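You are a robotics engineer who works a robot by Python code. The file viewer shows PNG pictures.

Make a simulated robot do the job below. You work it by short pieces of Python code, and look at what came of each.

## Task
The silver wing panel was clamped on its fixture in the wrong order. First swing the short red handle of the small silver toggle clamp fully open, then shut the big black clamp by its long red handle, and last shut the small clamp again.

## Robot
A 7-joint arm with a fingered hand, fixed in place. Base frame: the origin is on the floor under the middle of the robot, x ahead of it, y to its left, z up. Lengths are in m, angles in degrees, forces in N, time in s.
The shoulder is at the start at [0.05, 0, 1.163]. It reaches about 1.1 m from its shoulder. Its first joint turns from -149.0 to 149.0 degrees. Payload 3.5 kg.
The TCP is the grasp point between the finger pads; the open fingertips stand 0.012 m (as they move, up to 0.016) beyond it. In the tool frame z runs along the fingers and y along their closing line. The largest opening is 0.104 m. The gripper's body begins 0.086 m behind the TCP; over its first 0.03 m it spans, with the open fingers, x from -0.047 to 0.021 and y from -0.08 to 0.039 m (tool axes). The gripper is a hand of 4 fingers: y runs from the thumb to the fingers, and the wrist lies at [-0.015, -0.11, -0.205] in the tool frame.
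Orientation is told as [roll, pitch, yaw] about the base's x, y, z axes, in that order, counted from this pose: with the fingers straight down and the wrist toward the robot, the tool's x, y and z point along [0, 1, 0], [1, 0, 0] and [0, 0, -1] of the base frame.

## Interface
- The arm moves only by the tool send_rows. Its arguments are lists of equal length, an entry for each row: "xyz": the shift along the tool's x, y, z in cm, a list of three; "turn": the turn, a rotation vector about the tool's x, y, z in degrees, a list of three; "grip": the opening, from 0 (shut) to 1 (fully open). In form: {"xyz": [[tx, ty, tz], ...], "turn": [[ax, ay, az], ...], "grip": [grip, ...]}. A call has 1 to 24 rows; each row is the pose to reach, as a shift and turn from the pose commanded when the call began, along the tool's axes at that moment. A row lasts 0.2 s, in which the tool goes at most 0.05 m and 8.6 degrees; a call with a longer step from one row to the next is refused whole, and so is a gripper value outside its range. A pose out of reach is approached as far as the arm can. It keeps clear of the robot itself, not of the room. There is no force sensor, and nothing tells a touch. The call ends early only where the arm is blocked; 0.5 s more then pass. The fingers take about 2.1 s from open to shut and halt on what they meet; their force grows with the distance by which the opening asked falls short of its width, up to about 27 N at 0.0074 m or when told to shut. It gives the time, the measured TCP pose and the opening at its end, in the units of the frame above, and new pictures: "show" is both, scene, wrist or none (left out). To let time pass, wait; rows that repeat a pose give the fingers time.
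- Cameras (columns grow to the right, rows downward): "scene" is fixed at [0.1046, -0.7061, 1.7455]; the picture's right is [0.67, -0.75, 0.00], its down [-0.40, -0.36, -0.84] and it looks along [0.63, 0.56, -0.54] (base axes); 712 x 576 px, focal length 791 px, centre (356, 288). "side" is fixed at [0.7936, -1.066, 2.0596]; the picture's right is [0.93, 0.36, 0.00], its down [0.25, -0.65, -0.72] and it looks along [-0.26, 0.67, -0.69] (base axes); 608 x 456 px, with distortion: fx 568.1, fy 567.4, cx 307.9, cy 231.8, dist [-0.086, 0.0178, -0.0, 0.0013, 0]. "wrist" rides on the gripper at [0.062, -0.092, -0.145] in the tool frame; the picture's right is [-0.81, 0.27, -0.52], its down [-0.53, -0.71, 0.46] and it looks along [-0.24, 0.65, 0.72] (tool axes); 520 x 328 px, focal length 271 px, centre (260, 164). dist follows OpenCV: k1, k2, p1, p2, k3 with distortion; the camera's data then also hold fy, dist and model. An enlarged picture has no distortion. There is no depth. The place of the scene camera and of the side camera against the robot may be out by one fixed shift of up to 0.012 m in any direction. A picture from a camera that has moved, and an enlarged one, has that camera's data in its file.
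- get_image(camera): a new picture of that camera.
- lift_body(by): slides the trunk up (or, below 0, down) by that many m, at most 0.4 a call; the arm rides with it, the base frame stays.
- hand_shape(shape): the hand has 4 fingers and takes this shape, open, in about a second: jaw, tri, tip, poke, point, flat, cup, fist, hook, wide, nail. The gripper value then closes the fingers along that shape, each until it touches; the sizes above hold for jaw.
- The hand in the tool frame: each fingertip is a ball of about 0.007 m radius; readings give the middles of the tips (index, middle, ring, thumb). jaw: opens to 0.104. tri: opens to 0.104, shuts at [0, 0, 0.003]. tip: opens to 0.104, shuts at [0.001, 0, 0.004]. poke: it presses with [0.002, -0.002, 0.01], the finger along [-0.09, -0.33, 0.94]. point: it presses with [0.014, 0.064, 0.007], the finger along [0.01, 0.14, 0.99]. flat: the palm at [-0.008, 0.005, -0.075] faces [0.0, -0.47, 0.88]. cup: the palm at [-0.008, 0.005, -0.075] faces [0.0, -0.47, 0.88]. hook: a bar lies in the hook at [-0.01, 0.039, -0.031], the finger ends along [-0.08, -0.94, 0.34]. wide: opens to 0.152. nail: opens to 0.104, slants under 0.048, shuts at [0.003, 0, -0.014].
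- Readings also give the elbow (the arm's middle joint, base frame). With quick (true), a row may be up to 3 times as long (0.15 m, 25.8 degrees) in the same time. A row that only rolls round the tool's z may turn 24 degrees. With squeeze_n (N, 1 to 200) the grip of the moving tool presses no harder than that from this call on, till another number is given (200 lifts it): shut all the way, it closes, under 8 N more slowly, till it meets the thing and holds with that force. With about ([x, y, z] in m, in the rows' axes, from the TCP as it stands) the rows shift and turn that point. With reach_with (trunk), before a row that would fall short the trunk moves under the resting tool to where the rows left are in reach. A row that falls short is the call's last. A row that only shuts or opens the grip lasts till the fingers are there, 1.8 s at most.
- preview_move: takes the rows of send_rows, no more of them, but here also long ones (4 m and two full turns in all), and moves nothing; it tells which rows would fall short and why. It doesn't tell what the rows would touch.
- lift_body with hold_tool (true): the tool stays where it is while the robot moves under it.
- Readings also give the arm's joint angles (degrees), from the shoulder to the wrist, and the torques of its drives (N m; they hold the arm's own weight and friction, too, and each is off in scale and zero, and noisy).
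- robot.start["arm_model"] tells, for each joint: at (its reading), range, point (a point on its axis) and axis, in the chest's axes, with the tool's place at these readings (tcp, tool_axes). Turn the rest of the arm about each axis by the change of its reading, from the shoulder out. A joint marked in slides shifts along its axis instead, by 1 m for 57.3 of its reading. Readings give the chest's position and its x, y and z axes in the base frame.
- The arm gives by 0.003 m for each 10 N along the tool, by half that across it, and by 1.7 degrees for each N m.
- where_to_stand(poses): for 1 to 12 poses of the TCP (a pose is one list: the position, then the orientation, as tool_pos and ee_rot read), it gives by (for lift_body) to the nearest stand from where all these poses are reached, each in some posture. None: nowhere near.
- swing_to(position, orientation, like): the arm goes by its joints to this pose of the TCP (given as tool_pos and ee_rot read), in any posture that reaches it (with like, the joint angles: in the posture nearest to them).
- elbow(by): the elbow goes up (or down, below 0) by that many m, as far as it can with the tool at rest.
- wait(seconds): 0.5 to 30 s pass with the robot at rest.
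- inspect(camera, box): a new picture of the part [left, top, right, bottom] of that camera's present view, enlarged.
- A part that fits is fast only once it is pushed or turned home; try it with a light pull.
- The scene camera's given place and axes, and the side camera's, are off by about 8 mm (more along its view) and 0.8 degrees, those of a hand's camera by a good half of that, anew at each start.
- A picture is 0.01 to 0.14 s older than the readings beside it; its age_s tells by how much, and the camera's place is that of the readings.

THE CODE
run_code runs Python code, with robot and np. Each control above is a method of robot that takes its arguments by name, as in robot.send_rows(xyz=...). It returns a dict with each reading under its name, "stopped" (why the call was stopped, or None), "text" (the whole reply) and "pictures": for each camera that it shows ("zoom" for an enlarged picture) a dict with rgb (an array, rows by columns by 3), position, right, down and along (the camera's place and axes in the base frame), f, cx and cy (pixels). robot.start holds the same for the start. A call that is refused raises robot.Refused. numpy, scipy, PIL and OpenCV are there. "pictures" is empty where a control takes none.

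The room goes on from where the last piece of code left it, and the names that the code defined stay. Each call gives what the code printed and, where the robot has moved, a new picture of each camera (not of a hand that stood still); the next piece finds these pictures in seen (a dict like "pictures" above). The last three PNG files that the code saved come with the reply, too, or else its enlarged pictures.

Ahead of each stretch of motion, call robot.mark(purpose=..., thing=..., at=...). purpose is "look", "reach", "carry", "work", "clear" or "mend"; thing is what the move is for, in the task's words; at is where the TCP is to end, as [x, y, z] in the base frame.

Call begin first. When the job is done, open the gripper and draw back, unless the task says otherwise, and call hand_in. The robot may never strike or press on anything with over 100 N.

Request:
begin()

```text
The code runs in /workdir/runs/start0.
t: 0.0
tool_pos: [0.5264, -0.1525, 1.4058]
ee_rot: [0.1, 0.0, 0.1]
grip_width: 0.1034
shape: jaw
fingertips: [[0.006, 0.0578, 0.0033], [-0.0108, 0.0589, 0.0043], [-0.0272, 0.0589, 0.0006], [0.0006, -0.0596, 0.0022]]
joint angles: [24.6, 138.0, 5.8, 5.8, 14.9, -103.2, -16.6]
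joint torques: [-0.27, 13.18, 40.34, 19.24, 0.43, 0.89, -0.18]
elbow: [0.3557, -0.142, 1.5389]
trunk travel left (down, up): [-0.648, 0.062]
chest position: [-0.0006, 0.0, 1.163]
chest axes: [[1.0, 0.0, 0.0006], [0.0, 1.0, -0.0002], [-0.0006, 0.0002, 1.0]]
at 0 s; pictures: scene, wrist, side
```

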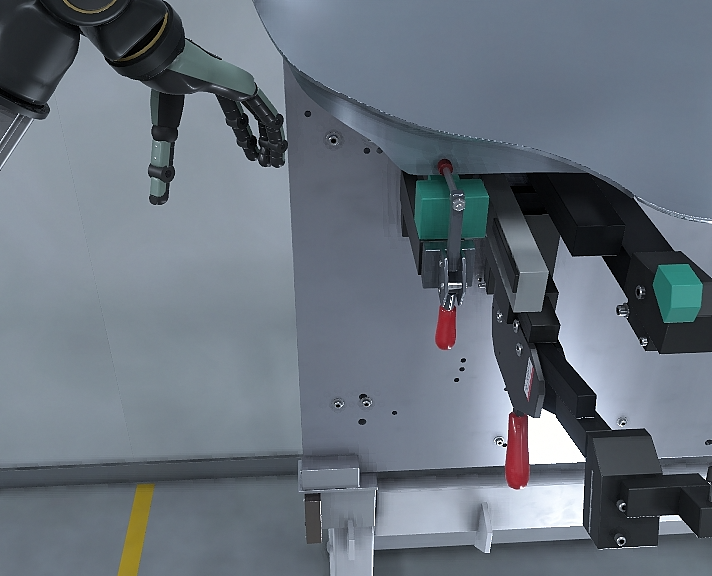

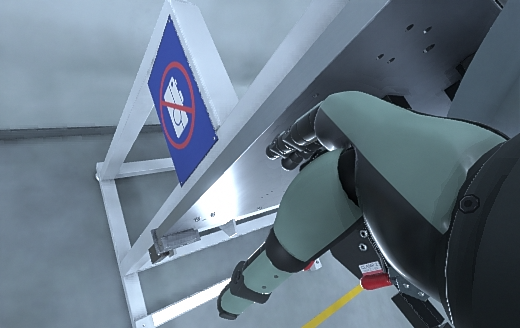

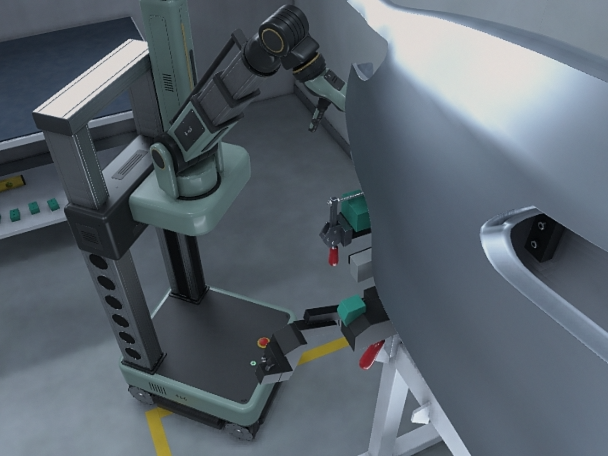

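```python
print(robot.start.keys())
print(robot.start['text'])
print(robot.start['arm_model'])
for k,v in robot.start['pictures'].items():
    print(k,{a:(b if a!='rgb' else b.shape) for a,b in v.items()})
r1=robot.inspect(camera='scene',box=[380,130,560,370])
r2=robot.inspect(camera='scene',box=[440,270,712,560])
r3=robot.inspect(camera='side',box=[240,170,420,400])
```

```text
dict_keys(['stopped', 'text', 't', 'tool_pos', 'ee_rot', 'grip_width', 'shape', 'fingertips', 'joint angles', 'joint torques', 'elbow', 'trunk travel left (down, up)', 'chest position', 'chest axes', 'pictures', 'arm_model'])
t: 0.0
tool_pos: [0.5264, -0.1525, 1.4058]
ee_rot: [0.1, 0.0, 0.1]
grip_width: 0.1034
shape: jaw
fingertips: [[0.006, 0.0578, 0.0033], [-0.0108, 0.0589, 0.0043], [-0.0272, 0.0589, 0.0006], [0.0006, -0.0596, 0.0022]]
joint angles: [24.6, 138.0, 5.8, 5.8, 14.9, -103.2, -16.6]
joint torques: [-0.27, 13.18, 40.34, 19.24, 0.43, 0.89, -0.18]
elbow: [0.3557, -0.142, 1.5389]
trunk travel left (down, up): [-0.648, 0.062]
chest position: [-0.0006, 0.0, 1.163]
chest axes: [[1.0, 0.0, 0.0006], [0.0, 1.0, -0.0002], [-0.0006, 0.0002, 1.0]]
{'at': [24.55, 138.02, 5.81, 5.81, 14.88, -103.15, -16.59], 'range': [[-147.0, 147.0], [38.0, 138.0], [0.0, 14.0], [0.0, 14.0], [-164.0, 164.0], [-115.0, 115.0], [-172.0, 172.0]], 'point': [[0.0506, -0.0002, -0.1294], [0.0507, -0.0002, 0.0006], [0.2829, -0.1062, 0.2839], [0.3568, -0.14, 0.3741], [0.3568, -0.14, 0.3741], [0.4177, -0.1678, 0.4484], [0.4568, -0.1678, 0.3965]], 'axis': [[-0.0006, 0.0002, -1.0], [-0.4155, -0.9096, 0.0001], [0.6089, -0.2781, 0.7429], [0.6089, -0.2781, 0.7429], [0.6089, -0.2781, 0.7429], [-0.2281, -0.9584, -0.1718], [0.6013, 0.0001, -0.799]], 'slides': [False, False, True, True, False, False, False], 'tcp': [0.528, -0.1528, 0.2431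], 'tool_axes': [[-0.0001, 1.0, 0.0001], [1.0, 0.0001, -0.0006], [-0.0006, 0.0001, -1.0]]}
scene {'position': array([ 0.1046, -0.7061,  1.7455]), 'right': array([ 0.6663, -0.7457,  0.    ]), 'down': array([-0.4049, -0.3617, -0.8398]), 'along': array([ 0.6262,  0.5595, -0.5429]), 'f': 791.3, 'cx': 356.0, 'cy': 288.0, 'age_s': 0.071, 'rgb': (576, 712, 3)}
wrist {'position': array([ 0.4344, -0.0908,  1.5513]), 'right': array([ 0.2754, -0.8102,  0.5174]), 'down': array([-0.7131, -0.5332, -0.4552]), 'along': array([ 0.6446, -0.2436, -0.7247]), 'f': 270.9, 'cx': 260.0, 'cy': 164.0, 'age_s': 0.024, 'rgb': (328, 520, 3)}
side {'position': array([ 0.7936, -1.066 ,  2.0596]), 'right': array([0.9346, 0.3558, 0.    ]), 'down': array([ 0.2469, -0.6485, -0.7201]), 'along': array([-0.2562,  0.6729, -0.6939]), 'f': 568.1, 'cx': 307.9, 'cy': 231.8, 'fy': 567.4, 'dist': array([-0.086 ,  0.0178, -0.    ,  0.0013,  0.    ]), 'model': 'radial', 'age_s': 0.088, 'rgb': (456, 608, 3)}
at 0 s; pictures: 002_zoom.png, 003_zoom.png, 004_zoom.png
```

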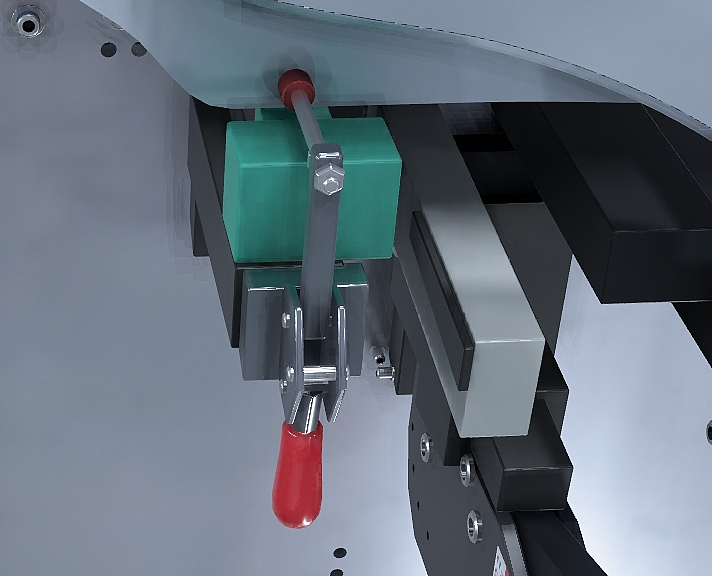

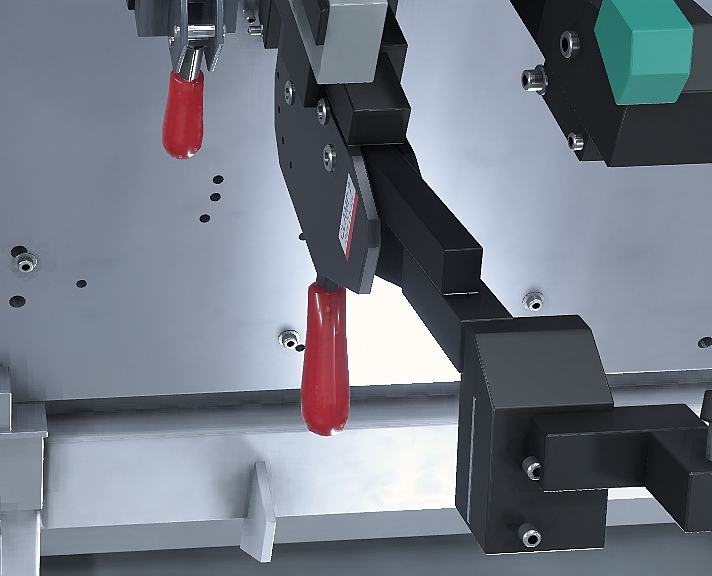

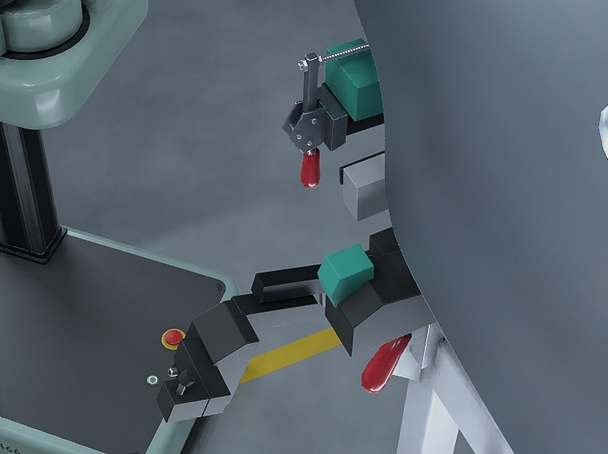

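```python
z1=robot.inspect(camera='scene',box=[400,240,510,360])
z2=robot.inspect(camera='side',box=[300,185,380,275])
z3=robot.inspect(camera='side',box=[250,275,410,395])
for z in (z1,z2,z3):
    print({a:(b if a!='rgb' else b.shape) for a,b in z['pictures']['zoom'].items()})
```

```text
{'position': array([ 0.1046, -0.7061,  1.7455]), 'right': array([ 0.6663, -0.7457,  0.    ]), 'down': array([-0.4049, -0.3617, -0.8398]), 'along': array([ 0.6262,  0.5595, -0.5429]), 'f': 3798.1, 'cx': -119.2, 'cy': 230.4, 'age_s': 0.071, 'rgb': (576, 712, 3)}
{'position': array([ 0.7936, -1.066 ,  2.0596]), 'right': array([0.9346, 0.3558, 0.    ]), 'down': array([ 0.2469, -0.6485, -0.7201]), 'along': array([-0.2562,  0.6729, -0.6939]), 'f': 2861.7, 'cx': 142.1, 'cy': 236.2, 'age_s': 0.088, 'rgb': (454, 608, 3)}
{'position': array([ 0.7936, -1.066 ,  2.0596]), 'right': array([0.9346, 0.3558, 0.    ]), 'down': array([ 0.2469, -0.6485, -0.7201]), 'along': array([-0.2562,  0.6729, -0.6939]), 'f': 2122.0, 'cx': 220.6, 'cy': -161.9, 'age_s': 0.088, 'rgb': (454, 608, 3)}
at 0 s; pictures: 005_zoom.png, 006_zoom.png, 007_zoom.png
```

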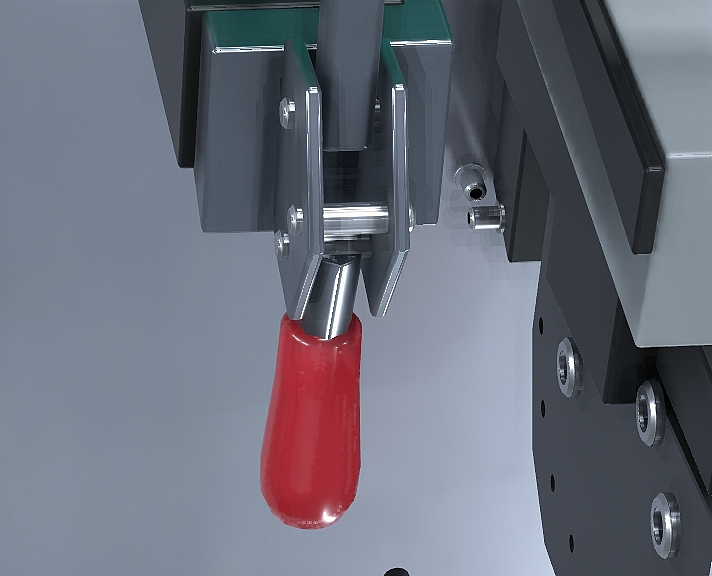

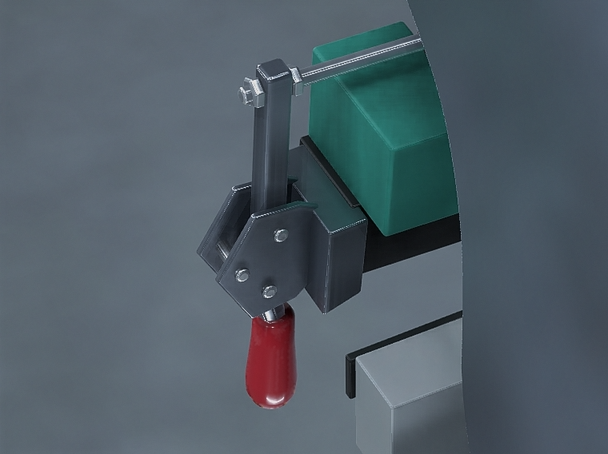

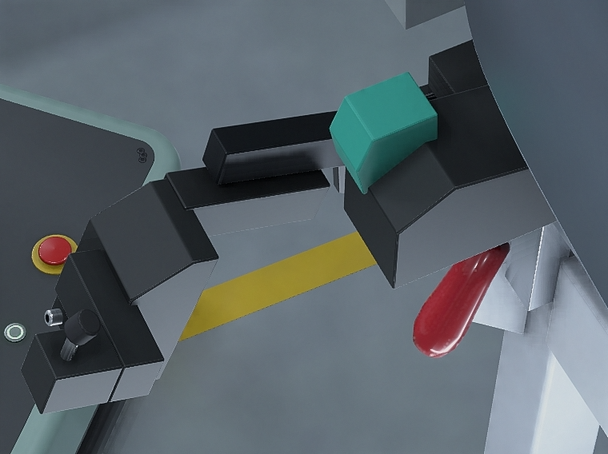

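```python
import cv2
from PIL import Image
from scipy.spatial.transform import Rotation as Rot
np.set_printoptions(precision=4,suppress=True)
def ray(c,uv):
    u,v=uv
    if 'dist' in c and c['dist'] is not None:
        K=np.array([[c['f'],0,c['cx']],[0,c.get('fy',c['f']),c['cy']],[0,0,1.]])
        x,y=cv2.undistortPoints(np.array([[[u,v]]],float),K,np.array(c['dist'],float))[0,0]
    else:
        x=(u-c['cx'])/c['f'];y=(v-c['cy'])/c['f']
    d=np.array(c['right'])*x+np.array(c['down'])*y+np.array(c['along'])
    return np.array(c['position']),d/np.linalg.norm(d)
def tri(*obs):
    A=np.zeros((3,3));b=np.zeros(3);rs=[]
    for c,uv in obs:
        o,d=ray(c,uv);M=np.eye(3)-np.outer(d,d);A+=M;b+=M@o;rs.append((o,M))
    p=np.linalg.solve(A,b)
    return p,[float(np.round(np.linalg.norm(M@(p-o)),4)) for o,M in rs]
def proj(c,p):
    q=np.array(p)-c['position'];x=q@c['right']/(q@c['along']);y=q@c['down']/(q@c['along'])
    if 'dist' in c and c['dist'] is not None:
        k1,k2,p1,p2,k3=c['dist'];r=x*x+y*y;s=1+k1*r+k2*r*r+k3*r**3
        x,y=x*s+2*p1*x*y+p2*(r+2*x*x),y*s+p1*(r+2*y*y)+2*p2*x*y
    return np.array([c['cx']+c['f']*x,c['cy']+c.get('fy',c['f'])*y])
Z=lambda r:r['pictures']['zoom']
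a1,a2,a3=Z(r1),Z(r2),Z(r3); b1,b2,b3=Z(z1),Z(z2),Z(z3)
S0=robot.start['pictures']
print('small handle end centre',tri((b1,(310,482)),(b2,(271,385))))
print('small handle top centre',tri((b1,(322,325)),(b2,(273,315))))
print('bolt end',tri((a1,(329,183)),(b2,(243,95))))
print('arm top',tri((a1,(326,150)),(b2,(273,67))))
print('rivet right low-outer',tri((b1,(412,217)),(b2,(242,275))))
print('green outer top right corner',tri((a1,(401,158)),(b2,(391,149))))
print('green outer bottom right corner',tri((a1,(391,257)),(b2,(387,236))))
print('base top right',tri((b1,(451,43)),(b2,(331,232))))
print('base bot right',tri((b1,(439,224)),(b2,(326,313))))
print('big handle end',tri((a2,(325,412)),(b3,(437,333))))
print('big handle end orig',tri((S0['scene'],(517,478)),(S0['side'],(367,361))))
print('grey block top right',tri((a1,(543,341)),(a3,(358,190))))
print('grey block bottom right',tri((a1,(528,435)),(a3,(358,221))))
print('bar top outer right',tri((a2,(481,250)),(b3,(223,154))))
print('bar top outer left',tri((a2,(444,251)),(b3,(213,129))))
print('bar bottom outer right',tri((a2,(478,292)),(b3,(219,185))))
```

```text
small handle end centre (array([ 0.5873, -0.3879,  1.3125]), [0.0066, 0.0066])
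small handle top centre (array([ 0.5868, -0.3882,  1.3487]), [0.0066, 0.0066])
bolt end (array([ 0.5759, -0.3982,  1.4557]), [0.0066, 0.0066])
arm top (array([ 0.5831, -0.3908,  1.4632]), [0.006, 0.006])
rivet right low-outer (array([ 0.5812, -0.4084,  1.3842]), [0.0059, 0.0059])
green outer top right corner (array([ 0.6255, -0.3945,  1.4453]), [0.0067, 0.0067])
green outer bottom right corner (array([ 0.6265, -0.3937,  1.4054]), [0.0064, 0.0064])
base top right (array([ 0.6079, -0.3964,  1.4029]), [0.0061, 0.0061])
base bot right (array([ 0.6083, -0.3972,  1.365 ]), [0.0059, 0.0059])
big handle end (array([ 0.6791, -0.4343,  1.0974]), [0.0075, 0.0075])
big handle end orig (array([ 0.6798, -0.4316,  1.0977]), [0.0045, 0.0045])
grey block top right (array([ 0.6474, -0.4477,  1.3821]), [0.0067, 0.0067])
grey block bottom right (array([ 0.6493, -0.4459,  1.3403]), [0.0057, 0.0057])
bar top outer right (array([ 0.5936, -0.5306,  1.3256]), [0.0057, 0.0057])
bar top outer left (array([ 0.5843, -0.519 ,  1.3247]), [0.0055, 0.0055])
bar bottom outer right (array([ 0.5926, -0.5332,  1.3057]), [0.0054, 0.0054])
at 0 s; pictures: none, as the robot has not moved
```

```python
z4=robot.inspect(camera='scene',box=[470,290,610,430])
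z5=robot.inspect(camera='scene',box=[560,400,712,560])
z6=robot.inspect(camera='wrist',box=[290,200,490,328])
```

```text
at 0 s; pictures: 008_zoom.png, 009_zoom.png, 010_zoom.png
```

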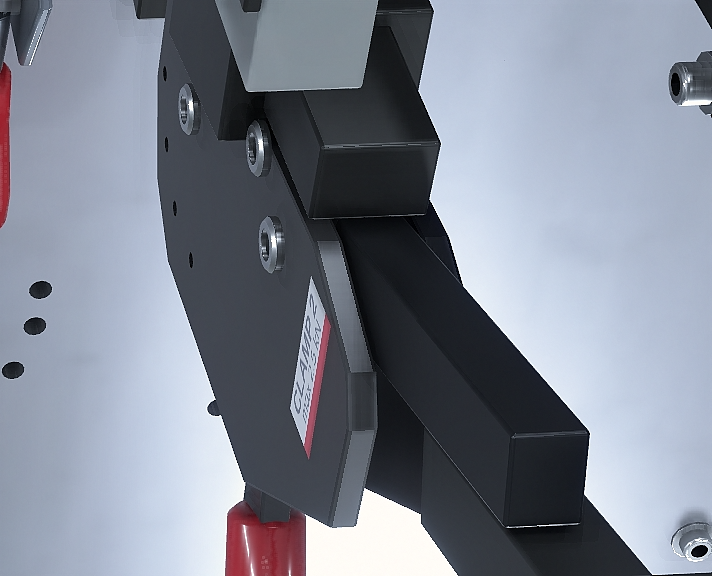

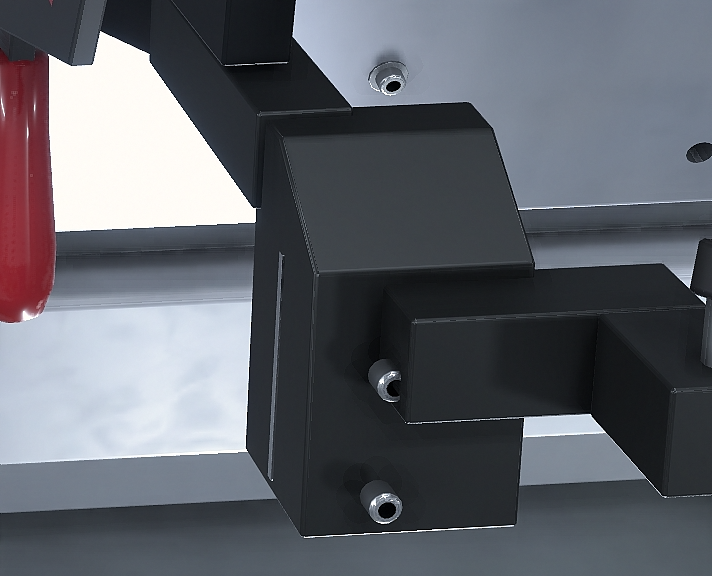

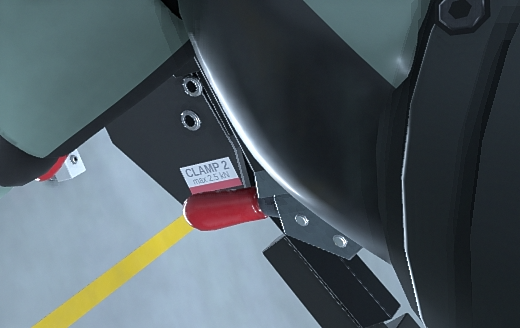

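```python
R0=np.array([[0,1,0],[1,0,0],[0,0,-1.]]).T
def Rof(e): return Rot.from_euler('xyz',e,degrees=True).as_matrix()@R0
def eul(R): return Rot.from_matrix(R@R0.T).as_euler('xyz',degrees=True)
st=robot.start
def tips(st):
    R=Rof(st['ee_rot']);return np.array(st['tool_pos'])+np.array(st['fingertips'])@R.T
T=tips(st);print(T)
from PIL import ImageDraw
def overlay(c,pts,name,col=(255,255,0),r=3,scale=1):
    im=Image.fromarray(c['rgb']).convert('RGB')
    if scale!=1: im=im.resize((im.width*scale,im.height*scale),Image.LANCZOS)
    d=ImageDraw.Draw(im)
    for i,p in enumerate(pts):
        u,v=proj(c,p)*scale;d.ellipse([u-r,v-r,u+r,v+r],outline=col);d.text((u+5,v),str(i),fill=col)
    im.save(name)
f1=Z(robot.inspect(camera='scene',box=[130,70,310,215]))
f2=Z(robot.inspect(camera='side',box=[280,60,380,140]))
w1=Z(robot.inspect(camera='wrist',box=[345,250,445,313]))
overlay(f1,T,'o1.png');overlay(f2,T,'o2.png');overlay(w1,[[0.5873,-0.3879,1.3125]],'o3.png')
print([proj(f1,t) for t in T],[proj(f2,t) for t in T])
```

```text
[[ 0.5842 -0.1464  1.4025]
 [ 0.5853 -0.1632  1.4015]
 [ 0.5853 -0.1796  1.4052]
 [ 0.4668 -0.152   1.4036]]
[array([511.1292, 438.4909]), array([559.6968, 459.757 ]), array([604.0622, 465.3739]), array([149.4428, 603.7935])] [array([549.0182, 476.8265]), array([538.6567, 505.8314]), array([526.3938, 523.1163]), array([234.0109, 415.9219])]
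at 0 s; pictures: o1.png, o2.png, o3.png
```

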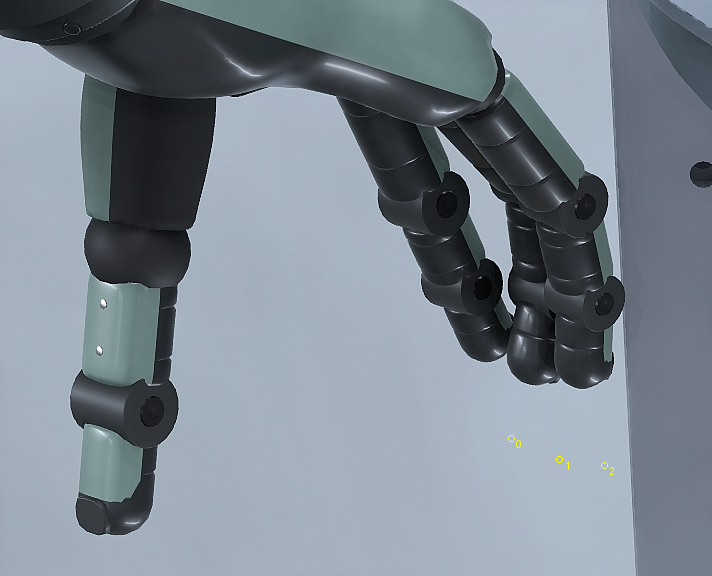

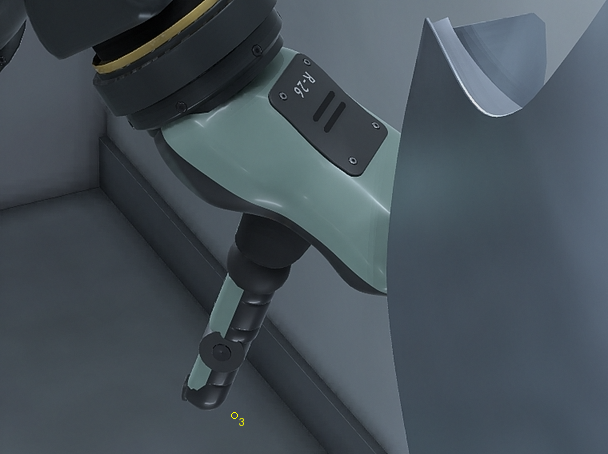

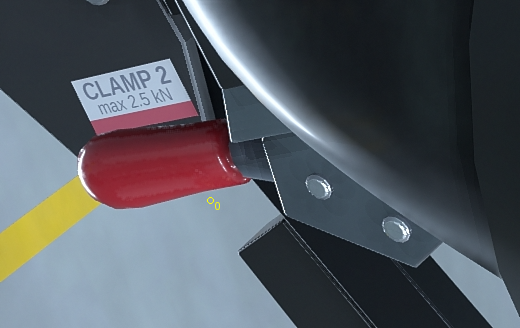

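```python
w2=Z(robot.inspect(camera='wrist',box=[200,250,324,328]))
w3=Z(robot.inspect(camera='wrist',box=[250,110,350,173]))
w4=Z(robot.inspect(camera='wrist',box=[350,0,520,107]))
overlay(w2,T,'o1.png');overlay(w3,T,'o2.png');overlay(w4,[],'o3.png')
print([proj(w3,t) for t in T],[proj(w2,t) for t in T])
```

```text
[array([112.1732, 219.9646]), array([195.0423, 275.8041]), array([289.398 , 320.0382]), array([-124.6401, 1037.9653])] [array([ 300.1274, -408.9227]), array([ 366.958 , -363.8903]), array([ 443.0521, -328.2173]), array([109.1467, 250.7628])]
at 0 s; pictures: o1.png, o2.png, o3.png
```

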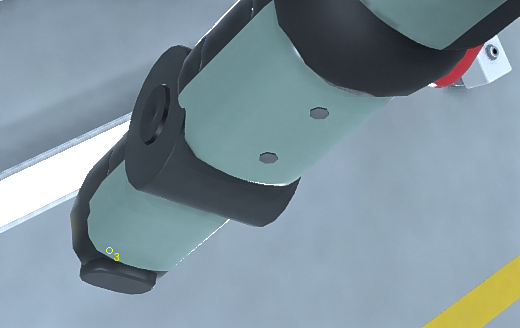

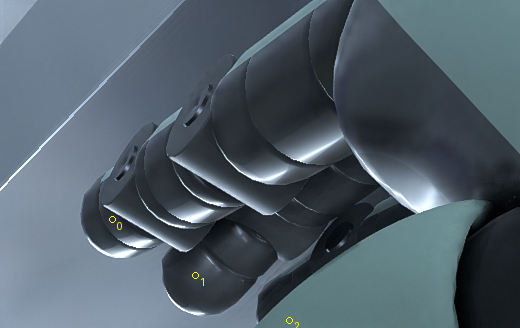

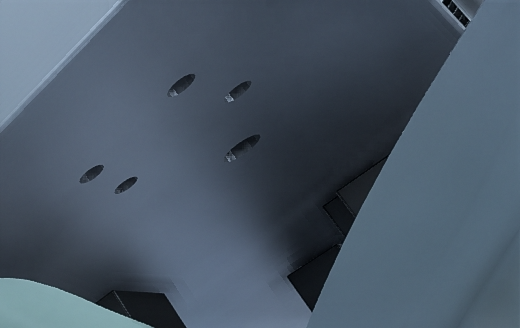

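```python
s1=Z(robot.inspect(camera='scene',box=[285,95,405,192]))
s2=Z(robot.inspect(camera='scene',box=[290,370,430,550]))
w5=Z(robot.inspect(camera='wrist',box=[135,180,285,275]))
```

```text
at 0 s; pictures: 017_zoom.png, 018_zoom.png, 019_zoom.png
```

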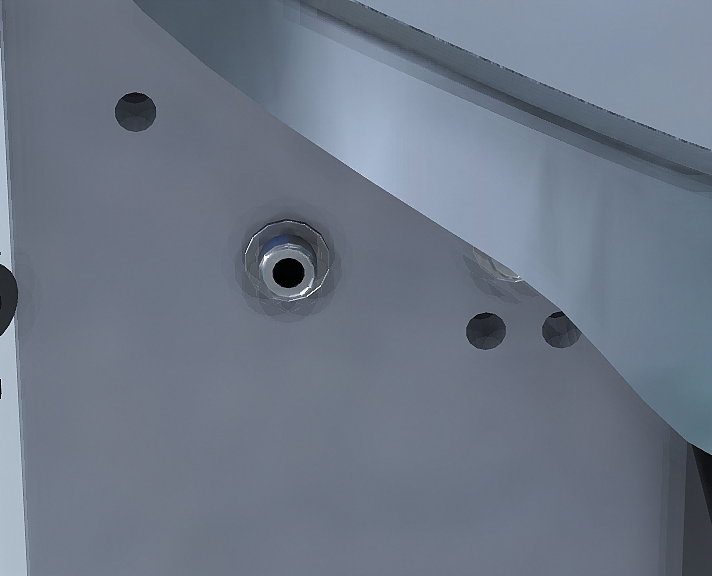

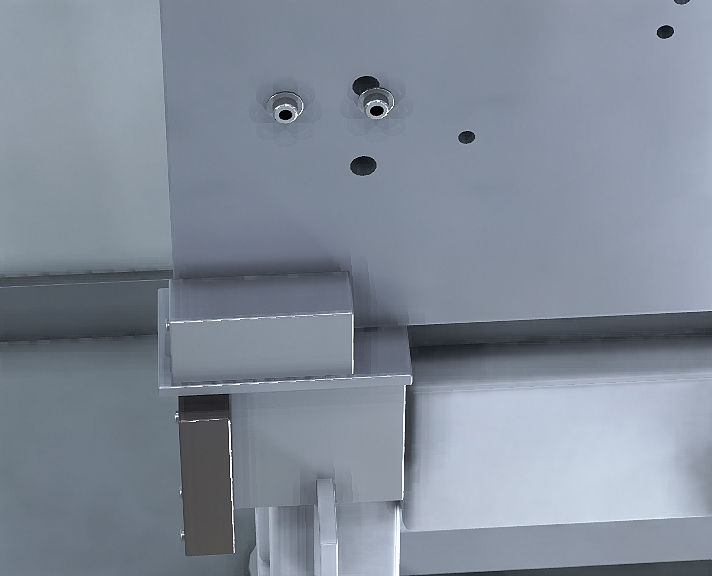

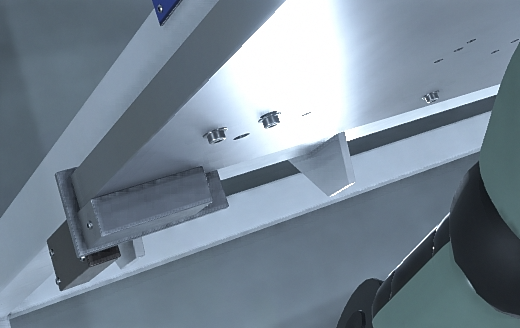

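```python
from scipy.optimize import least_squares
b4,b5,b6=Z(z4),Z(z5),Z(z6)
def kind(c):
    if np.allclose(c['position'],S0['scene']['position'],atol=1e-3): return 0
    if np.allclose(c['position'],S0['side']['position'],atol=1e-3): return 1
    return 2
CAL=np.zeros((3,6))
def fix(c,cal=None):
    cal=CAL if cal is None else cal
    k=kind(c);B=np.array([c['right'],c['down'],c['along']]).T
    U,_,Vt=np.linalg.svd(B);B=U@Vt
    B2=B@Rot.from_rotvec(cal[k,3:]).as_matrix()
    d=dict(c);d['position']=np.array(c['position'])+B@cal[k,:3];d['right'],d['down'],d['along']=B2.T
    return d
known=[(f1,(483,340),T[0]),(f1,(532,361),T[1]),(f1,(582,366),T[2]),(f1,(127,512),T[3]),(f2,(205,391),T[3]),
       (w3,(120,220),T[0]),(w3,(207,274),T[1]),(w2,(118,247),T[3])]
P={
'sh_end':[(b1,(310,482)),(b2,(271,385)),(w1,(118,168))],
'bolt_end':[(a1,(329,183)),(b2,(243,95))],
'riv_R_out':[(b1,(412,217)),(b2,(242,275))],
'riv_L_out':[(b1,(292,220)),(w1,(397,229))],
'riv_L_low':[(b1,(280,245)),(w1,(318,187))],
'green_tr':[(a1,(401,158)),(b2,(391,149))],
'green_br':[(a1,(391,257)),(b2,(387,236))],
'green_tl':[(a1,(240,163)),(b2,(313,58))],
'base_tr':[(b1,(451,43)),(b2,(331,232))],
'base_br':[(b1,(439,224)),(b2,(326,313))],
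'bh_end':[(a2,(325,412)),(b3,(437,333))],
'grey_tr':[(a1,(543,341)),(a3,(358,190))],
'grey_br':[(a1,(528,435)),(a3,(358,221))],
'bar_tr':[(b4,(588,431)),(b3,(223,154))],
'bar_tl':[(b4,(513,433)),(b3,(213,129)),(w1,(239,252))],
'bar_br':[(b4,(581,524)),(b3,(219,185))],
'boltA':[(s2,(285,113)),(w5,(217,138))],
'boltB':[(s2,(376,110)),(w5,(271,122))],
'holeA':[(s2,(363,166)),(w5,(241,137))],
'holeB':[(s2,(466,137)),(w5,(307,114))],
'boltC':[(a2,(291,342)),(w5,(432,99))],
'h1':[(a2,(204,218)),(w5,(438,61))],
'h2':[(a2,(215,197)),(w5,(459,50))],
'h3':[(a2,(218,179)),(w5,(471,41))],
'blk_r':[(s2,(353,313)),(w5,(214,204))],
'blk_l':[(s2,(171,321)),(w5,(104,234))],
'lab_tl':[(b4,(290,407)),(w1,(71,81))],
'lab_tr':[(b4,(311,277)),(w1,(170,58))],
'scr1':[(b4,(255,148)),(b6,(191,87))],
'scr2':[(b4,(268,244)),(b6,(190,120))],
'head_tr':[(b5,(534,263)),(b3,(133,302))],
'head_tl':[(b5,(317,272)),(b3,(91,222))],
'head2_tr':[(b5,(492,128)),(b3,(193,263))],
'head2_tl':[(b5,(283,137)),(b3,(150,182))],
}
def BA(P,known,verbose=True):
    names=list(P);X0=np.array([tri(*[(fix(c),uv) for c,uv in P[n]])[0] for n in names])
    def err(c,uv,p,cal):
        c2=fix(c,cal);return (proj(c2,p)-uv)/c['f']
    def res(x):
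        cal=x[:18].reshape(3,6);X=x[18:].reshape(-1,3);r=[]
        sg=np.array([[.009,.009,.012,.012,.012,.012]]*2+[[.003,.003,.004,.006,.006,.006]])
        r+=list((cal/sg).ravel())
        for c,uv,p in known: r+=list(err(c,uv,p,cal)/([.0012,.0012,.004][kind(c)]))
        for n,p in zip(names,X):
            for c,uv in P[n]: r+=list(err(c,uv,p,cal)/([.0007,.0008,.0015][kind(c)]))
        return np.array(r)
    s=least_squares(res,np.r_[CAL.ravel(),X0.ravel()],loss='soft_l1',x_scale=0.01)
    cal=s.x[:18].reshape(3,6);X=dict(zip(names,s.x[18:].reshape(-1,3)))
    if verbose:
        print(cal)
        for n in names: print(n,X[n],[np.round(np.linalg.norm(err(c,uv,X[n],cal))*1000,1) for c,uv in P[n]])
        print([np.round(err(c,uv,p,cal)*1000,1) for c,uv,p in known])
    return cal,X
CAL,X=BA(P,known)
```

```text
[[-0.0053  0.0106  0.027  -0.0128  0.0099  0.0069]
 [ 0.0228  0.0109  0.0107  0.0026 -0.0091 -0.0057]
 [-0.0016 -0.0015 -0.0023 -0.0071  0.0009  0.0001]]
sh_end [ 0.5927 -0.3809  1.2901] [np.float64(1.6), np.float64(4.4), np.float64(1.7)]
bolt_end [ 0.5855 -0.387   1.43  ] [np.float64(0.2), np.float64(0.5)]
riv_R_out [ 0.5905 -0.3976  1.3578] [np.float64(0.2), np.float64(0.3)]
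riv_L_out [ 0.5718 -0.3854  1.3612] [np.float64(0.4), np.float64(0.7)]
riv_L_low [ 0.5794 -0.3781  1.3488] [np.float64(0.0), np.float64(0.1)]
green_tr [ 0.6356 -0.3834  1.4188] [np.float64(0.0), np.float64(0.1)]
green_br [ 0.6364 -0.3829  1.3787] [np.float64(0.3), np.float64(0.6)]
green_tl [ 0.5953 -0.3437  1.4188] [np.float64(0.5), np.float64(3.7)]
base_tr [ 0.6175 -0.3856  1.3762] [np.float64(0.3), np.float64(0.8)]
base_br [ 0.6177 -0.3866  1.3381] [np.float64(0.4), np.float64(1.0)]
bh_end [ 0.688  -0.4244  1.068 ] [np.float64(0.0), np.float64(0.0)]
grey_tr [ 0.6575 -0.4366  1.3547] [np.float64(0.0), np.float64(0.1)]
grey_br [ 0.6594 -0.4354  1.3121] [np.float64(0.5), np.float64(1.7)]
bar_tr [ 0.6032 -0.5199  1.2988] [np.float64(0.3), np.float64(0.8)]
bar_tl [ 0.6188 -0.4976  1.2751] [np.float64(2.7), np.float64(31.7), np.float64(81.8)]
bar_br [ 0.6019 -0.5228  1.2775] [np.float64(0.2), np.float64(0.5)]
boltA [ 0.6643 -0.1804  1.0453] [np.float64(0.4), np.float64(1.0)]
boltB [ 0.6901 -0.2056  1.0443] [np.float64(0.4), np.float64(1.1)]
holeA [ 0.6884 -0.2     1.0117] [np.float64(0.0), np.float64(0.1)]
holeB [ 0.7176 -0.2296  1.0251] [np.float64(0.1), np.float64(0.3)]
boltC [ 0.8149 -0.3332  0.9674] [np.float64(0.3), np.float64(1.0)]
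h1 [ 0.772  -0.2835  1.0754] [np.float64(0.3), np.float64(0.7)]
h2 [ 0.7757 -0.2878  1.0926] [np.float64(0.2), np.float64(0.6)]
h3 [ 0.7769 -0.2879  1.1062] [np.float64(0.3), np.float64(0.9)]
blk_r [ 0.665  -0.2147  0.9562] [np.float64(0.3), np.float64(0.9)]
blk_l [ 0.6161 -0.1606  0.9537] [np.float64(1.0), np.float64(2.2)]
lab_tl [ 0.6525 -0.4334  1.2238] [np.float64(0.0), np.float64(0.1)]
lab_tr [ 0.6527 -0.4337  1.2625] [np.float64(0.3), np.float64(0.9)]
scr1 [ 0.6845 -0.399   1.2635] [np.float64(0.4), np.float64(1.2)]
scr2 [ 0.6709 -0.4129  1.2503] [np.float64(0.0), np.float64(0.1)]
head_tr [ 0.588  -0.5879  1.2694] [np.float64(0.0), np.float64(0.0)]
head_tl [ 0.5542 -0.5549  1.2704] [np.float64(0.4), np.float64(1.8)]
head2_tr [ 0.6077 -0.5674  1.2811] [np.float64(0.0), np.float64(0.1)]
head2_tl [ 0.5741 -0.5347  1.2821] [np.float64(0.2), np.float64(0.4)]
[array([0.1, 0.5]), array([0.7, 0.6]), array([-0.5,  0.5]), array([-6.1, -0.7]), array([-0.4, -0.6]), array([0.2, 0.1]), array([-3.5,  0.8]), array([ 4.5, -3.9])]
at 0 s; pictures: none, as the robot has not moved
```

```python
P['bar_tl']=P['bar_tl'][:2]; P['green_tl']=[(a1,(240,163))]; del P['green_tl']
P['riv_R_low']=[(b2,(269,291))]; del P['riv_R_low']
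del P['sh_end']
CAL,X=BA(P,known,verbose=False);print(CAL)
pl=np.array([X[k] for k in ['holeA','holeB','h1','h2','h3']])
print(np.linalg.svd(pl[:,:2]-pl[:,:2].mean(0))[2])
U=np.array([1,-1,0])/2**.5;W=np.array([-1,-1,0])/2**.5;ZZ=np.array([0,0,1.])
F=np.array([U,W,ZZ])   # note: left-handed (u,w,z)
toF=lambda p:F@np.array(p); frF=lambda q:F.T@np.array(q)
for k in X: print(k,toF(X[k]))
def onu(c,uv,u):
    o,d=ray(fix(c),uv);t=(u-o@U)/(d@U);return toF(o+t*d)
def onw(c,uv,w):
    o,d=ray(fix(c),uv);t=(w-o@W)/(d@W);return toF(o+t*d)
print('R rivets',[onu(b2,q,0.699) for q in [(281,236),(242,275),(269,291)]])
print('L rivets wrist',[onu(w1,q,0.677) for q in [(397,229),(318,187)]])
print('L rivets scene',[onu(b1,q,0.677) for q in [(285,113),(292,220),(280,245)]])
print('handle side',[onu(b2,q,0.688) for q in [(271,383),(273,318)]])
print('handle wrist',[onu(w1,q,0.688) for q in [(120,167),(232,153),(80,172)]])
print('handle scene',[onu(b1,q,0.688) for q in [(310,480),(322,325)]])
print('pad',onu(a1,(296,86),0.688))
```

```text
[[-0.0129  0.0053  0.0153 -0.0218  0.0211  0.0075]
 [ 0.0027  0.0009  0.0043 -0.0062  0.0044  0.0138]
 [ 0.     -0.0002 -0.0017 -0.0005 -0.0079 -0.0005]]
[[ 0.7098 -0.7044]
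 [ 0.7044  0.7098]]
bolt_end [ 0.6872 -0.1335  1.4343]
riv_R_out [ 0.6986 -0.1286  1.3618]
riv_L_out [ 0.6786 -0.1337  1.3587]
riv_L_low [ 0.6789 -0.1442  1.3461]
green_tr [ 0.7207 -0.171   1.423 ]
green_br [ 0.7211 -0.1716  1.3825]
base_tr [ 0.7095 -0.1564  1.3802]
base_br [ 0.7106 -0.1555  1.3418]
bh_end [ 0.789  -0.175   1.0705]
grey_tr [ 0.774  -0.147   1.3594]
grey_br [ 0.7747 -0.1488  1.3167]
bar_tr [ 0.7937 -0.048   1.3048]
bar_tl [ 0.7792 -0.0495  1.304 ]
bar_br [ 0.7948 -0.0447  1.2835]
boltA [ 0.6009 -0.3479  1.032 ]
boltB [ 0.638  -0.3487  1.0305]
holeA [ 0.6329 -0.3518  0.9964]
holeB [ 0.6756 -0.3518  1.0099]
boltC [ 0.8233 -0.3491  0.9473]
h1 [ 0.7541 -0.3523  1.0615]
h2 [ 0.7599 -0.3518  1.0794]
h3 [ 0.7607 -0.3524  1.0937]
blk_r [ 0.6267 -0.3244  0.9387]
blk_l [ 0.5518 -0.3277  0.9371]
lab_tl [ 0.7736 -0.1572  1.2165]
lab_tr [ 0.7735 -0.1572  1.2565]
scr1 [ 0.7716 -0.2047  1.2576]
scr2 [ 0.7718 -0.1851  1.2439]
head_tr [0.8302 0.0123 1.2768]
head_tl [0.7832 0.0118 1.2769]
head2_tr [ 0.8299 -0.0165  1.2881]
head2_tl [ 0.7831 -0.0167  1.2885]
R rivets [array([ 0.699 , -0.1431,  1.3751]), array([ 0.699 , -0.1285,  1.3626]), array([ 0.699 , -0.1392,  1.3502])]
L rivets wrist [array([ 0.677 , -0.1344,  1.3598]), array([ 0.677 , -0.1448,  1.3473])]
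L rivets scene [array([ 0.677 , -0.1395,  1.3773]), array([ 0.677 , -0.1267,  1.3634]), array([ 0.677 , -0.1351,  1.3524])]
handle side [array([ 0.688 , -0.1472,  1.2888]), array([ 0.688 , -0.1471,  1.323 ])]
handle wrist [array([ 0.688 , -0.1526,  1.2902]), array([ 0.688 , -0.1515,  1.3231]), array([ 0.688 , -0.1531,  1.2773])]
handle scene [array([ 0.688 , -0.1435,  1.2925]), array([ 0.688 , -0.1447,  1.3275])]
pad [ 0.688  -0.2035  1.4365]
at 0 s; pictures: none, as the robot has not moved
```

```python
AM=robot.start['arm_model']
q0=np.array(AM['at']);PT=np.array(AM['point']);AX=np.array(AM['axis']);AX/=np.linalg.norm(AX,axis=1)[:,None];RG=np.array(AM['range'])
TA=np.array(AM['tool_axes']).T
def fk(q,ch=1.163,full=False):
    R=np.eye(3);t=np.zeros(3);pts=[]
    for i in range(7):
        d=q[i]-q0[i]
        pts.append(R@PT[i]+t+[0,0,ch])
        if AM['slides'][i]: t=t+R@AX[i]*d/57.3
        else:
            Ri=Rot.from_rotvec(AX[i]*np.radians(d)).as_matrix();t=t+R@(PT[i]-Ri@PT[i]);R=R@Ri
    p=R@np.array(AM['tcp'])+t+[-0.0016,0,ch]
    return (p,R@TA,np.array(pts)) if full else (p,R@TA)
def ik(p,R,qi,ch=1.163):
    def r(q):
        pp,RR=fk(q,ch);return np.r_[(pp-p)*100,Rot.from_matrix(RR@R.T).as_rotvec()*20,(q[2]-q[3])*.01,(q-qi)*1e-4]
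    s=least_squares(r,np.clip(qi,RG[:,0]+1e-3,RG[:,1]-1e-3),bounds=(RG[:,0],RG[:,1]));return s.x,np.linalg.norm(s.fun[:6])
def frame(y,z):
    z=np.array(z,float);z/=np.linalg.norm(z);y=np.array(y,float);y-=z*(y@z);y/=np.linalg.norm(y);return np.array([np.cross(y,z),y,z]).T
AXO=np.cross(-ZZ,W)  # opening axis: takes down to outward
def Ro(a): return Rot.from_rotvec(AXO*np.radians(a)).as_matrix()
print(AXO)
def arc(piv,p,R,angs,ch=1.163,qi=q0):
    q=qi.copy()
    for a in angs:
        pp=piv+Ro(a)@(p-piv);RR=Ro(a)@R
        q,e=ik(pp,RR,q,ch);_,_,pts=fk(q,ch,True)
        print(a,np.round(q,0),round(e,2),'wrist',toF(pts[5]),'tcp',toF(pp))
pivS=frF([.688,-.143,1.349]);gS=frF([.688,-.150,1.295])
print('small A45');arc(pivS,gS,frame(U,-W+ZZ),[0,30,60,90])
print('small B thumb out');arc(pivS,gS,frame(-W,U),[0,30,60,90])
print('small B thumb behind');arc(pivS,gS,frame(W,U),[0,30,60,90])
pivB=frF([.788,-.185,1.245]);gB=frF([.788,-.18,1.09])
print('big B thumb out');arc(pivB,gB,frame(-W,U),[0,30,60,90,120])
print('big B thumb behind');arc(pivB,gB,frame(W,U),[0,30,60,90,120])
print('big A');arc(pivB,gB,frame(U,-W+ZZ),[0,30,60,90,120])
print(toF(fk(q0,full=True)[2].T).T,toF(st['tool_pos']))
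```

```text
[-0.7071  0.7071  0.    ]
small A45
0 [ 47.  87.   4.   4. 135. -56.  -0.] 0.0 wrist [ 0.5787 -0.0166  1.1393] tcp [ 0.688 -0.15   1.295]
30 [ 56.  97.   5.   5. 100. -62.  11.] 0.0 wrist [0.5787 0.0712 1.2311] tcp [ 0.688  -0.1221  1.2987]
60 [ 59. 109.   5.   5.  70. -72.  15.] 0.0 wrist [0.5787 0.1013 1.3546] tcp [ 0.688  -0.0997  1.3159]
90 [ 56. 120.   7.   7.  42. -82.  14.] 0.0 wrist [0.5787 0.0656 1.4765] tcp [ 0.688 -0.089  1.342]
small B thumb out
0 [  44.  108.    2.    2.   67.  -40. -151.] 0.0 wrist [ 0.4839 -0.0408  1.31  ] tcp [ 0.688 -0.15   1.295]
30 [  45.  114.    3.    3.   41.  -53. -153.] 0.0 wrist [ 0.4839 -0.0351  1.3669] tcp [ 0.688  -0.1221  1.2987]
60 [  42.  120.    3.    3.   17.  -63. -161.] 0.0 wrist [ 0.4839 -0.0586  1.419 ] tcp [ 0.688  -0.0997  1.3159]
90 [  36.  123.    4.    4.   -8.  -70. -172.] 0.03 wrist [ 0.4839 -0.1054  1.4523] tcp [ 0.688 -0.089  1.342]
small B thumb behind
0 [ 18. 103.   3.   3. -84. -64. 165.] 0.0 wrist [ 0.4839 -0.2615  1.28  ] tcp [ 0.688 -0.15   1.295]
30 [  24.   98.    2.    2. -106.  -54.  158.] 0.0 wrist [ 0.4839 -0.2113  1.2306] tcp [ 0.688  -0.1221  1.2987]
60 [  32.   96.    2.    2. -133.  -41.  157.] 0.0 wrist [ 0.4839 -0.1431  1.2129] tcp [ 0.688  -0.0997  1.3159]
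90 [  38.   99.    2.    2. -164.  -28.  162.] 0.88 wrist [ 0.4817 -0.0865  1.2348] tcp [ 0.688 -0.089  1.342]
big B thumb out
0 [  41.   87.    4.    4.   82.  -32. -172.] 2.53 wrist [ 0.5858 -0.0755  1.1382] tcp [ 0.788 -0.18   1.09 ]
30 [  46.   93.    4.    4.   53.  -39. -172.] 1.1 wrist [ 0.5842 -0.0249  1.1929] tcp [ 0.788  -0.1032  1.1133]
60 [  47.  102.    5.    5.   24.  -48. -172.] 0.71 wrist [ 0.584  -0.0153  1.2784] tcp [ 0.788  -0.0483  1.1718]
90 [  42.  110.    5.    5.   -6.  -56. -172.] 1.47 wrist [ 0.5845 -0.0633  1.3587] tcp [ 0.788 -0.03   1.25 ]
120 [  33.  112.    6.    6.  -38.  -62. -172.] 3.16 wrist [ 0.5871 -0.1517  1.3949] tcp [ 0.788  -0.0533  1.3268]
big B thumb behind
0 [ 20.  86.   6.   6. -83. -61. 172.] 4.1 wrist [ 0.5836 -0.287   1.1215] tcp [ 0.788 -0.18   1.09 ]
30 [  28.   81.    5.    5. -113.  -56.  172.] 2.34 wrist [ 0.5823 -0.2036  1.0706] tcp [ 0.788  -0.1032  1.1133]
60 [  38.   81.    5.    5. -143.  -48.  172.] 1.47 wrist [ 0.5824 -0.1064  1.0797] tcp [ 0.788  -0.0483  1.1718]
90 [  43.   88.    4.    4. -164.  -38.  166.] 2.97 wrist [ 0.5801 -0.0549  1.1488] tcp [ 0.788 -0.03   1.25 ]
120 [  41.  100.    4.    4. -164.  -17.  136.] 6.95 wrist [ 0.5645 -0.0756  1.2612] tcp [ 0.788  -0.0533  1.3268]
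big A
0 [ 44.  70.   8.   8. 143. -67. -16.] 0.0 wrist [ 0.6787 -0.0466  0.9343] tcp [ 0.788 -0.18   1.09 ]
30 [ 56.  80.   8.   8. 108. -66.  -8.] 0.0 wrist [0.6787 0.0901 1.0457] tcp [ 0.788  -0.1032  1.1133]
60 [ 61.  94.   8.   8.  76. -70.  -0.] 0.0 wrist [0.6787 0.1527 1.2105] tcp [ 0.788  -0.0483  1.1718]
90 [ 59. 108.   9.   9.  46. -76.   4.] 0.0 wrist [0.6787 0.1246 1.3845] tcp [ 0.788 -0.03   1.25 ]
120 [ 49. 119.  10.  10.  15. -82.   4.] 0.0 wrist [0.6787 0.0132 1.5212] tcp [ 0.788  -0.0533  1.3268]
[[ 0.0359 -0.0356  1.0336]
 [ 0.036  -0.0357  1.1636]
 [ 0.2751 -0.1249  1.4469]
 [ 0.3513 -0.1533  1.5371]
 [ 0.3513 -0.1533  1.5371]
 [ 0.414  -0.1767  1.6114]
 [ 0.4417 -0.2044  1.5595]] [ 0.4801 -0.2644  1.4058]
at 0 s; pictures: none, as the robot has not moved
```

```python
sc,sd,wr=S0['scene'],S0['side'],S0['wrist']
edge=[(255,0),(268,35),(287,62),(330,88),(400,118),(470,138),(540,152),(590,172),(630,193),(680,212),(711,221)]
sil=np.array([(350,0),(385,40),(383,62),(365,82),(353,64),(347,90),(346,120),(351,150),(358,185),(368,215),(372,250),(376,290),(390,325),(410,360),(440,410),(470,455)],float)
def polyd(p,L):
    d=[]
    for a,b in zip(L[:-1],L[1:]):
        t=np.clip((p-a)@(b-a)/((b-a)@(b-a)),0,1);d.append(np.linalg.norm(a+t*(b-a)-p))
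    return min(d)
for e in edge:
    o,d=ray(fix(sc),e);ts=np.arange(.45,1.1,.003)
    ds=[polyd(proj(fix(sd),o+t*d),sil[4:]) for t in ts];i=np.argmin(ds)
    print(e,toF(o+ts[i]*d),round(ds[i],1))
print('plate left edge',onw(sc,(289,150),-.352),onw(sc,(301,450),-.352))
print('head',[onu(b5,q,0.783) for q in [(317,272),(302,535),(247,450),(257,115)]])
print('big plate',[onu(b4,q,0.773) for q in [(316,240),(349,372),(351,431),(332,526),(245,482),(167,255),(158,175)]])
print('screws',[onu(b4,q,0.7715) for q in [(186,110),(255,148),(268,244)]])
print('big handle',[onu(a2,q,0.788) for q in [(325,410),(327,290)]],[onu(b3,q,0.788) for q in [(437,333),(490,255)]])
print('big plate wrist',[onu(b6,q,0.773) for q in [(106,130),(186,205),(245,165),(200,80)]])
```

```text
(255, 0) [ 0.5317 -0.2511  1.5658] 0.4
(268, 35) [ 0.5409 -0.2414  1.5403] 0.2
(287, 62) [ 0.5555 -0.2324  1.5206] 0.4
(330, 88) [ 0.5899 -0.2164  1.5035] 0.3
(400, 118) [ 0.6463 -0.1971  1.4838] 0.4
(470, 138) [ 0.7018 -0.1786  1.4726] 0.1
(540, 152) [ 0.7575 -0.1657  1.4644] 0.7
(590, 172) [ 0.7957 -0.1495  1.4532] 0.6
(630, 193) [ 0.8277 -0.1386  1.4387] 0.4
(680, 212) [ 0.8645 -0.1216  1.4292] 0.3
(711, 221) [ 0.8889 -0.1156  1.4234] 0.4
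plate left edge [ 0.5525 -0.352   1.3886] [ 0.5503 -0.352   0.95  ]
head [array([0.783 , 0.0119, 1.2772]), array([0.783 , 0.0336, 1.2187]), array([0.783 , 0.0016, 1.2075]), array([ 0.783 , -0.0305,  1.2816])]
big plate [array([ 0.773 , -0.1568,  1.2675]), array([ 0.773 , -0.1232,  1.2567]), array([ 0.773 , -0.116 ,  1.2457]), array([ 0.773 , -0.1171,  1.2158]), array([ 0.773 , -0.1785,  1.1728]), array([ 0.773 , -0.2676,  1.1744]), array([ 0.773 , -0.2853,  1.1884])]
screws [array([ 0.7715, -0.2629,  1.227 ]), array([ 0.7715, -0.2039,  1.2587]), array([ 0.7715, -0.1842,  1.2446])]
big handle [array([ 0.788 , -0.1732,  1.0743]), array([ 0.788 , -0.2002,  1.139 ])] [array([ 0.788 , -0.1756,  1.0684]), array([ 0.788 , -0.2031,  1.1239])]
big plate wrist [array([ 0.773 , -0.1947,  1.1698]), array([ 0.773 , -0.1338,  1.2081]), array([ 0.773 , -0.1505,  1.2654]), array([ 0.773 , -0.2065,  1.2644])]
at 0 s; pictures: none, as the robot has not moved
```

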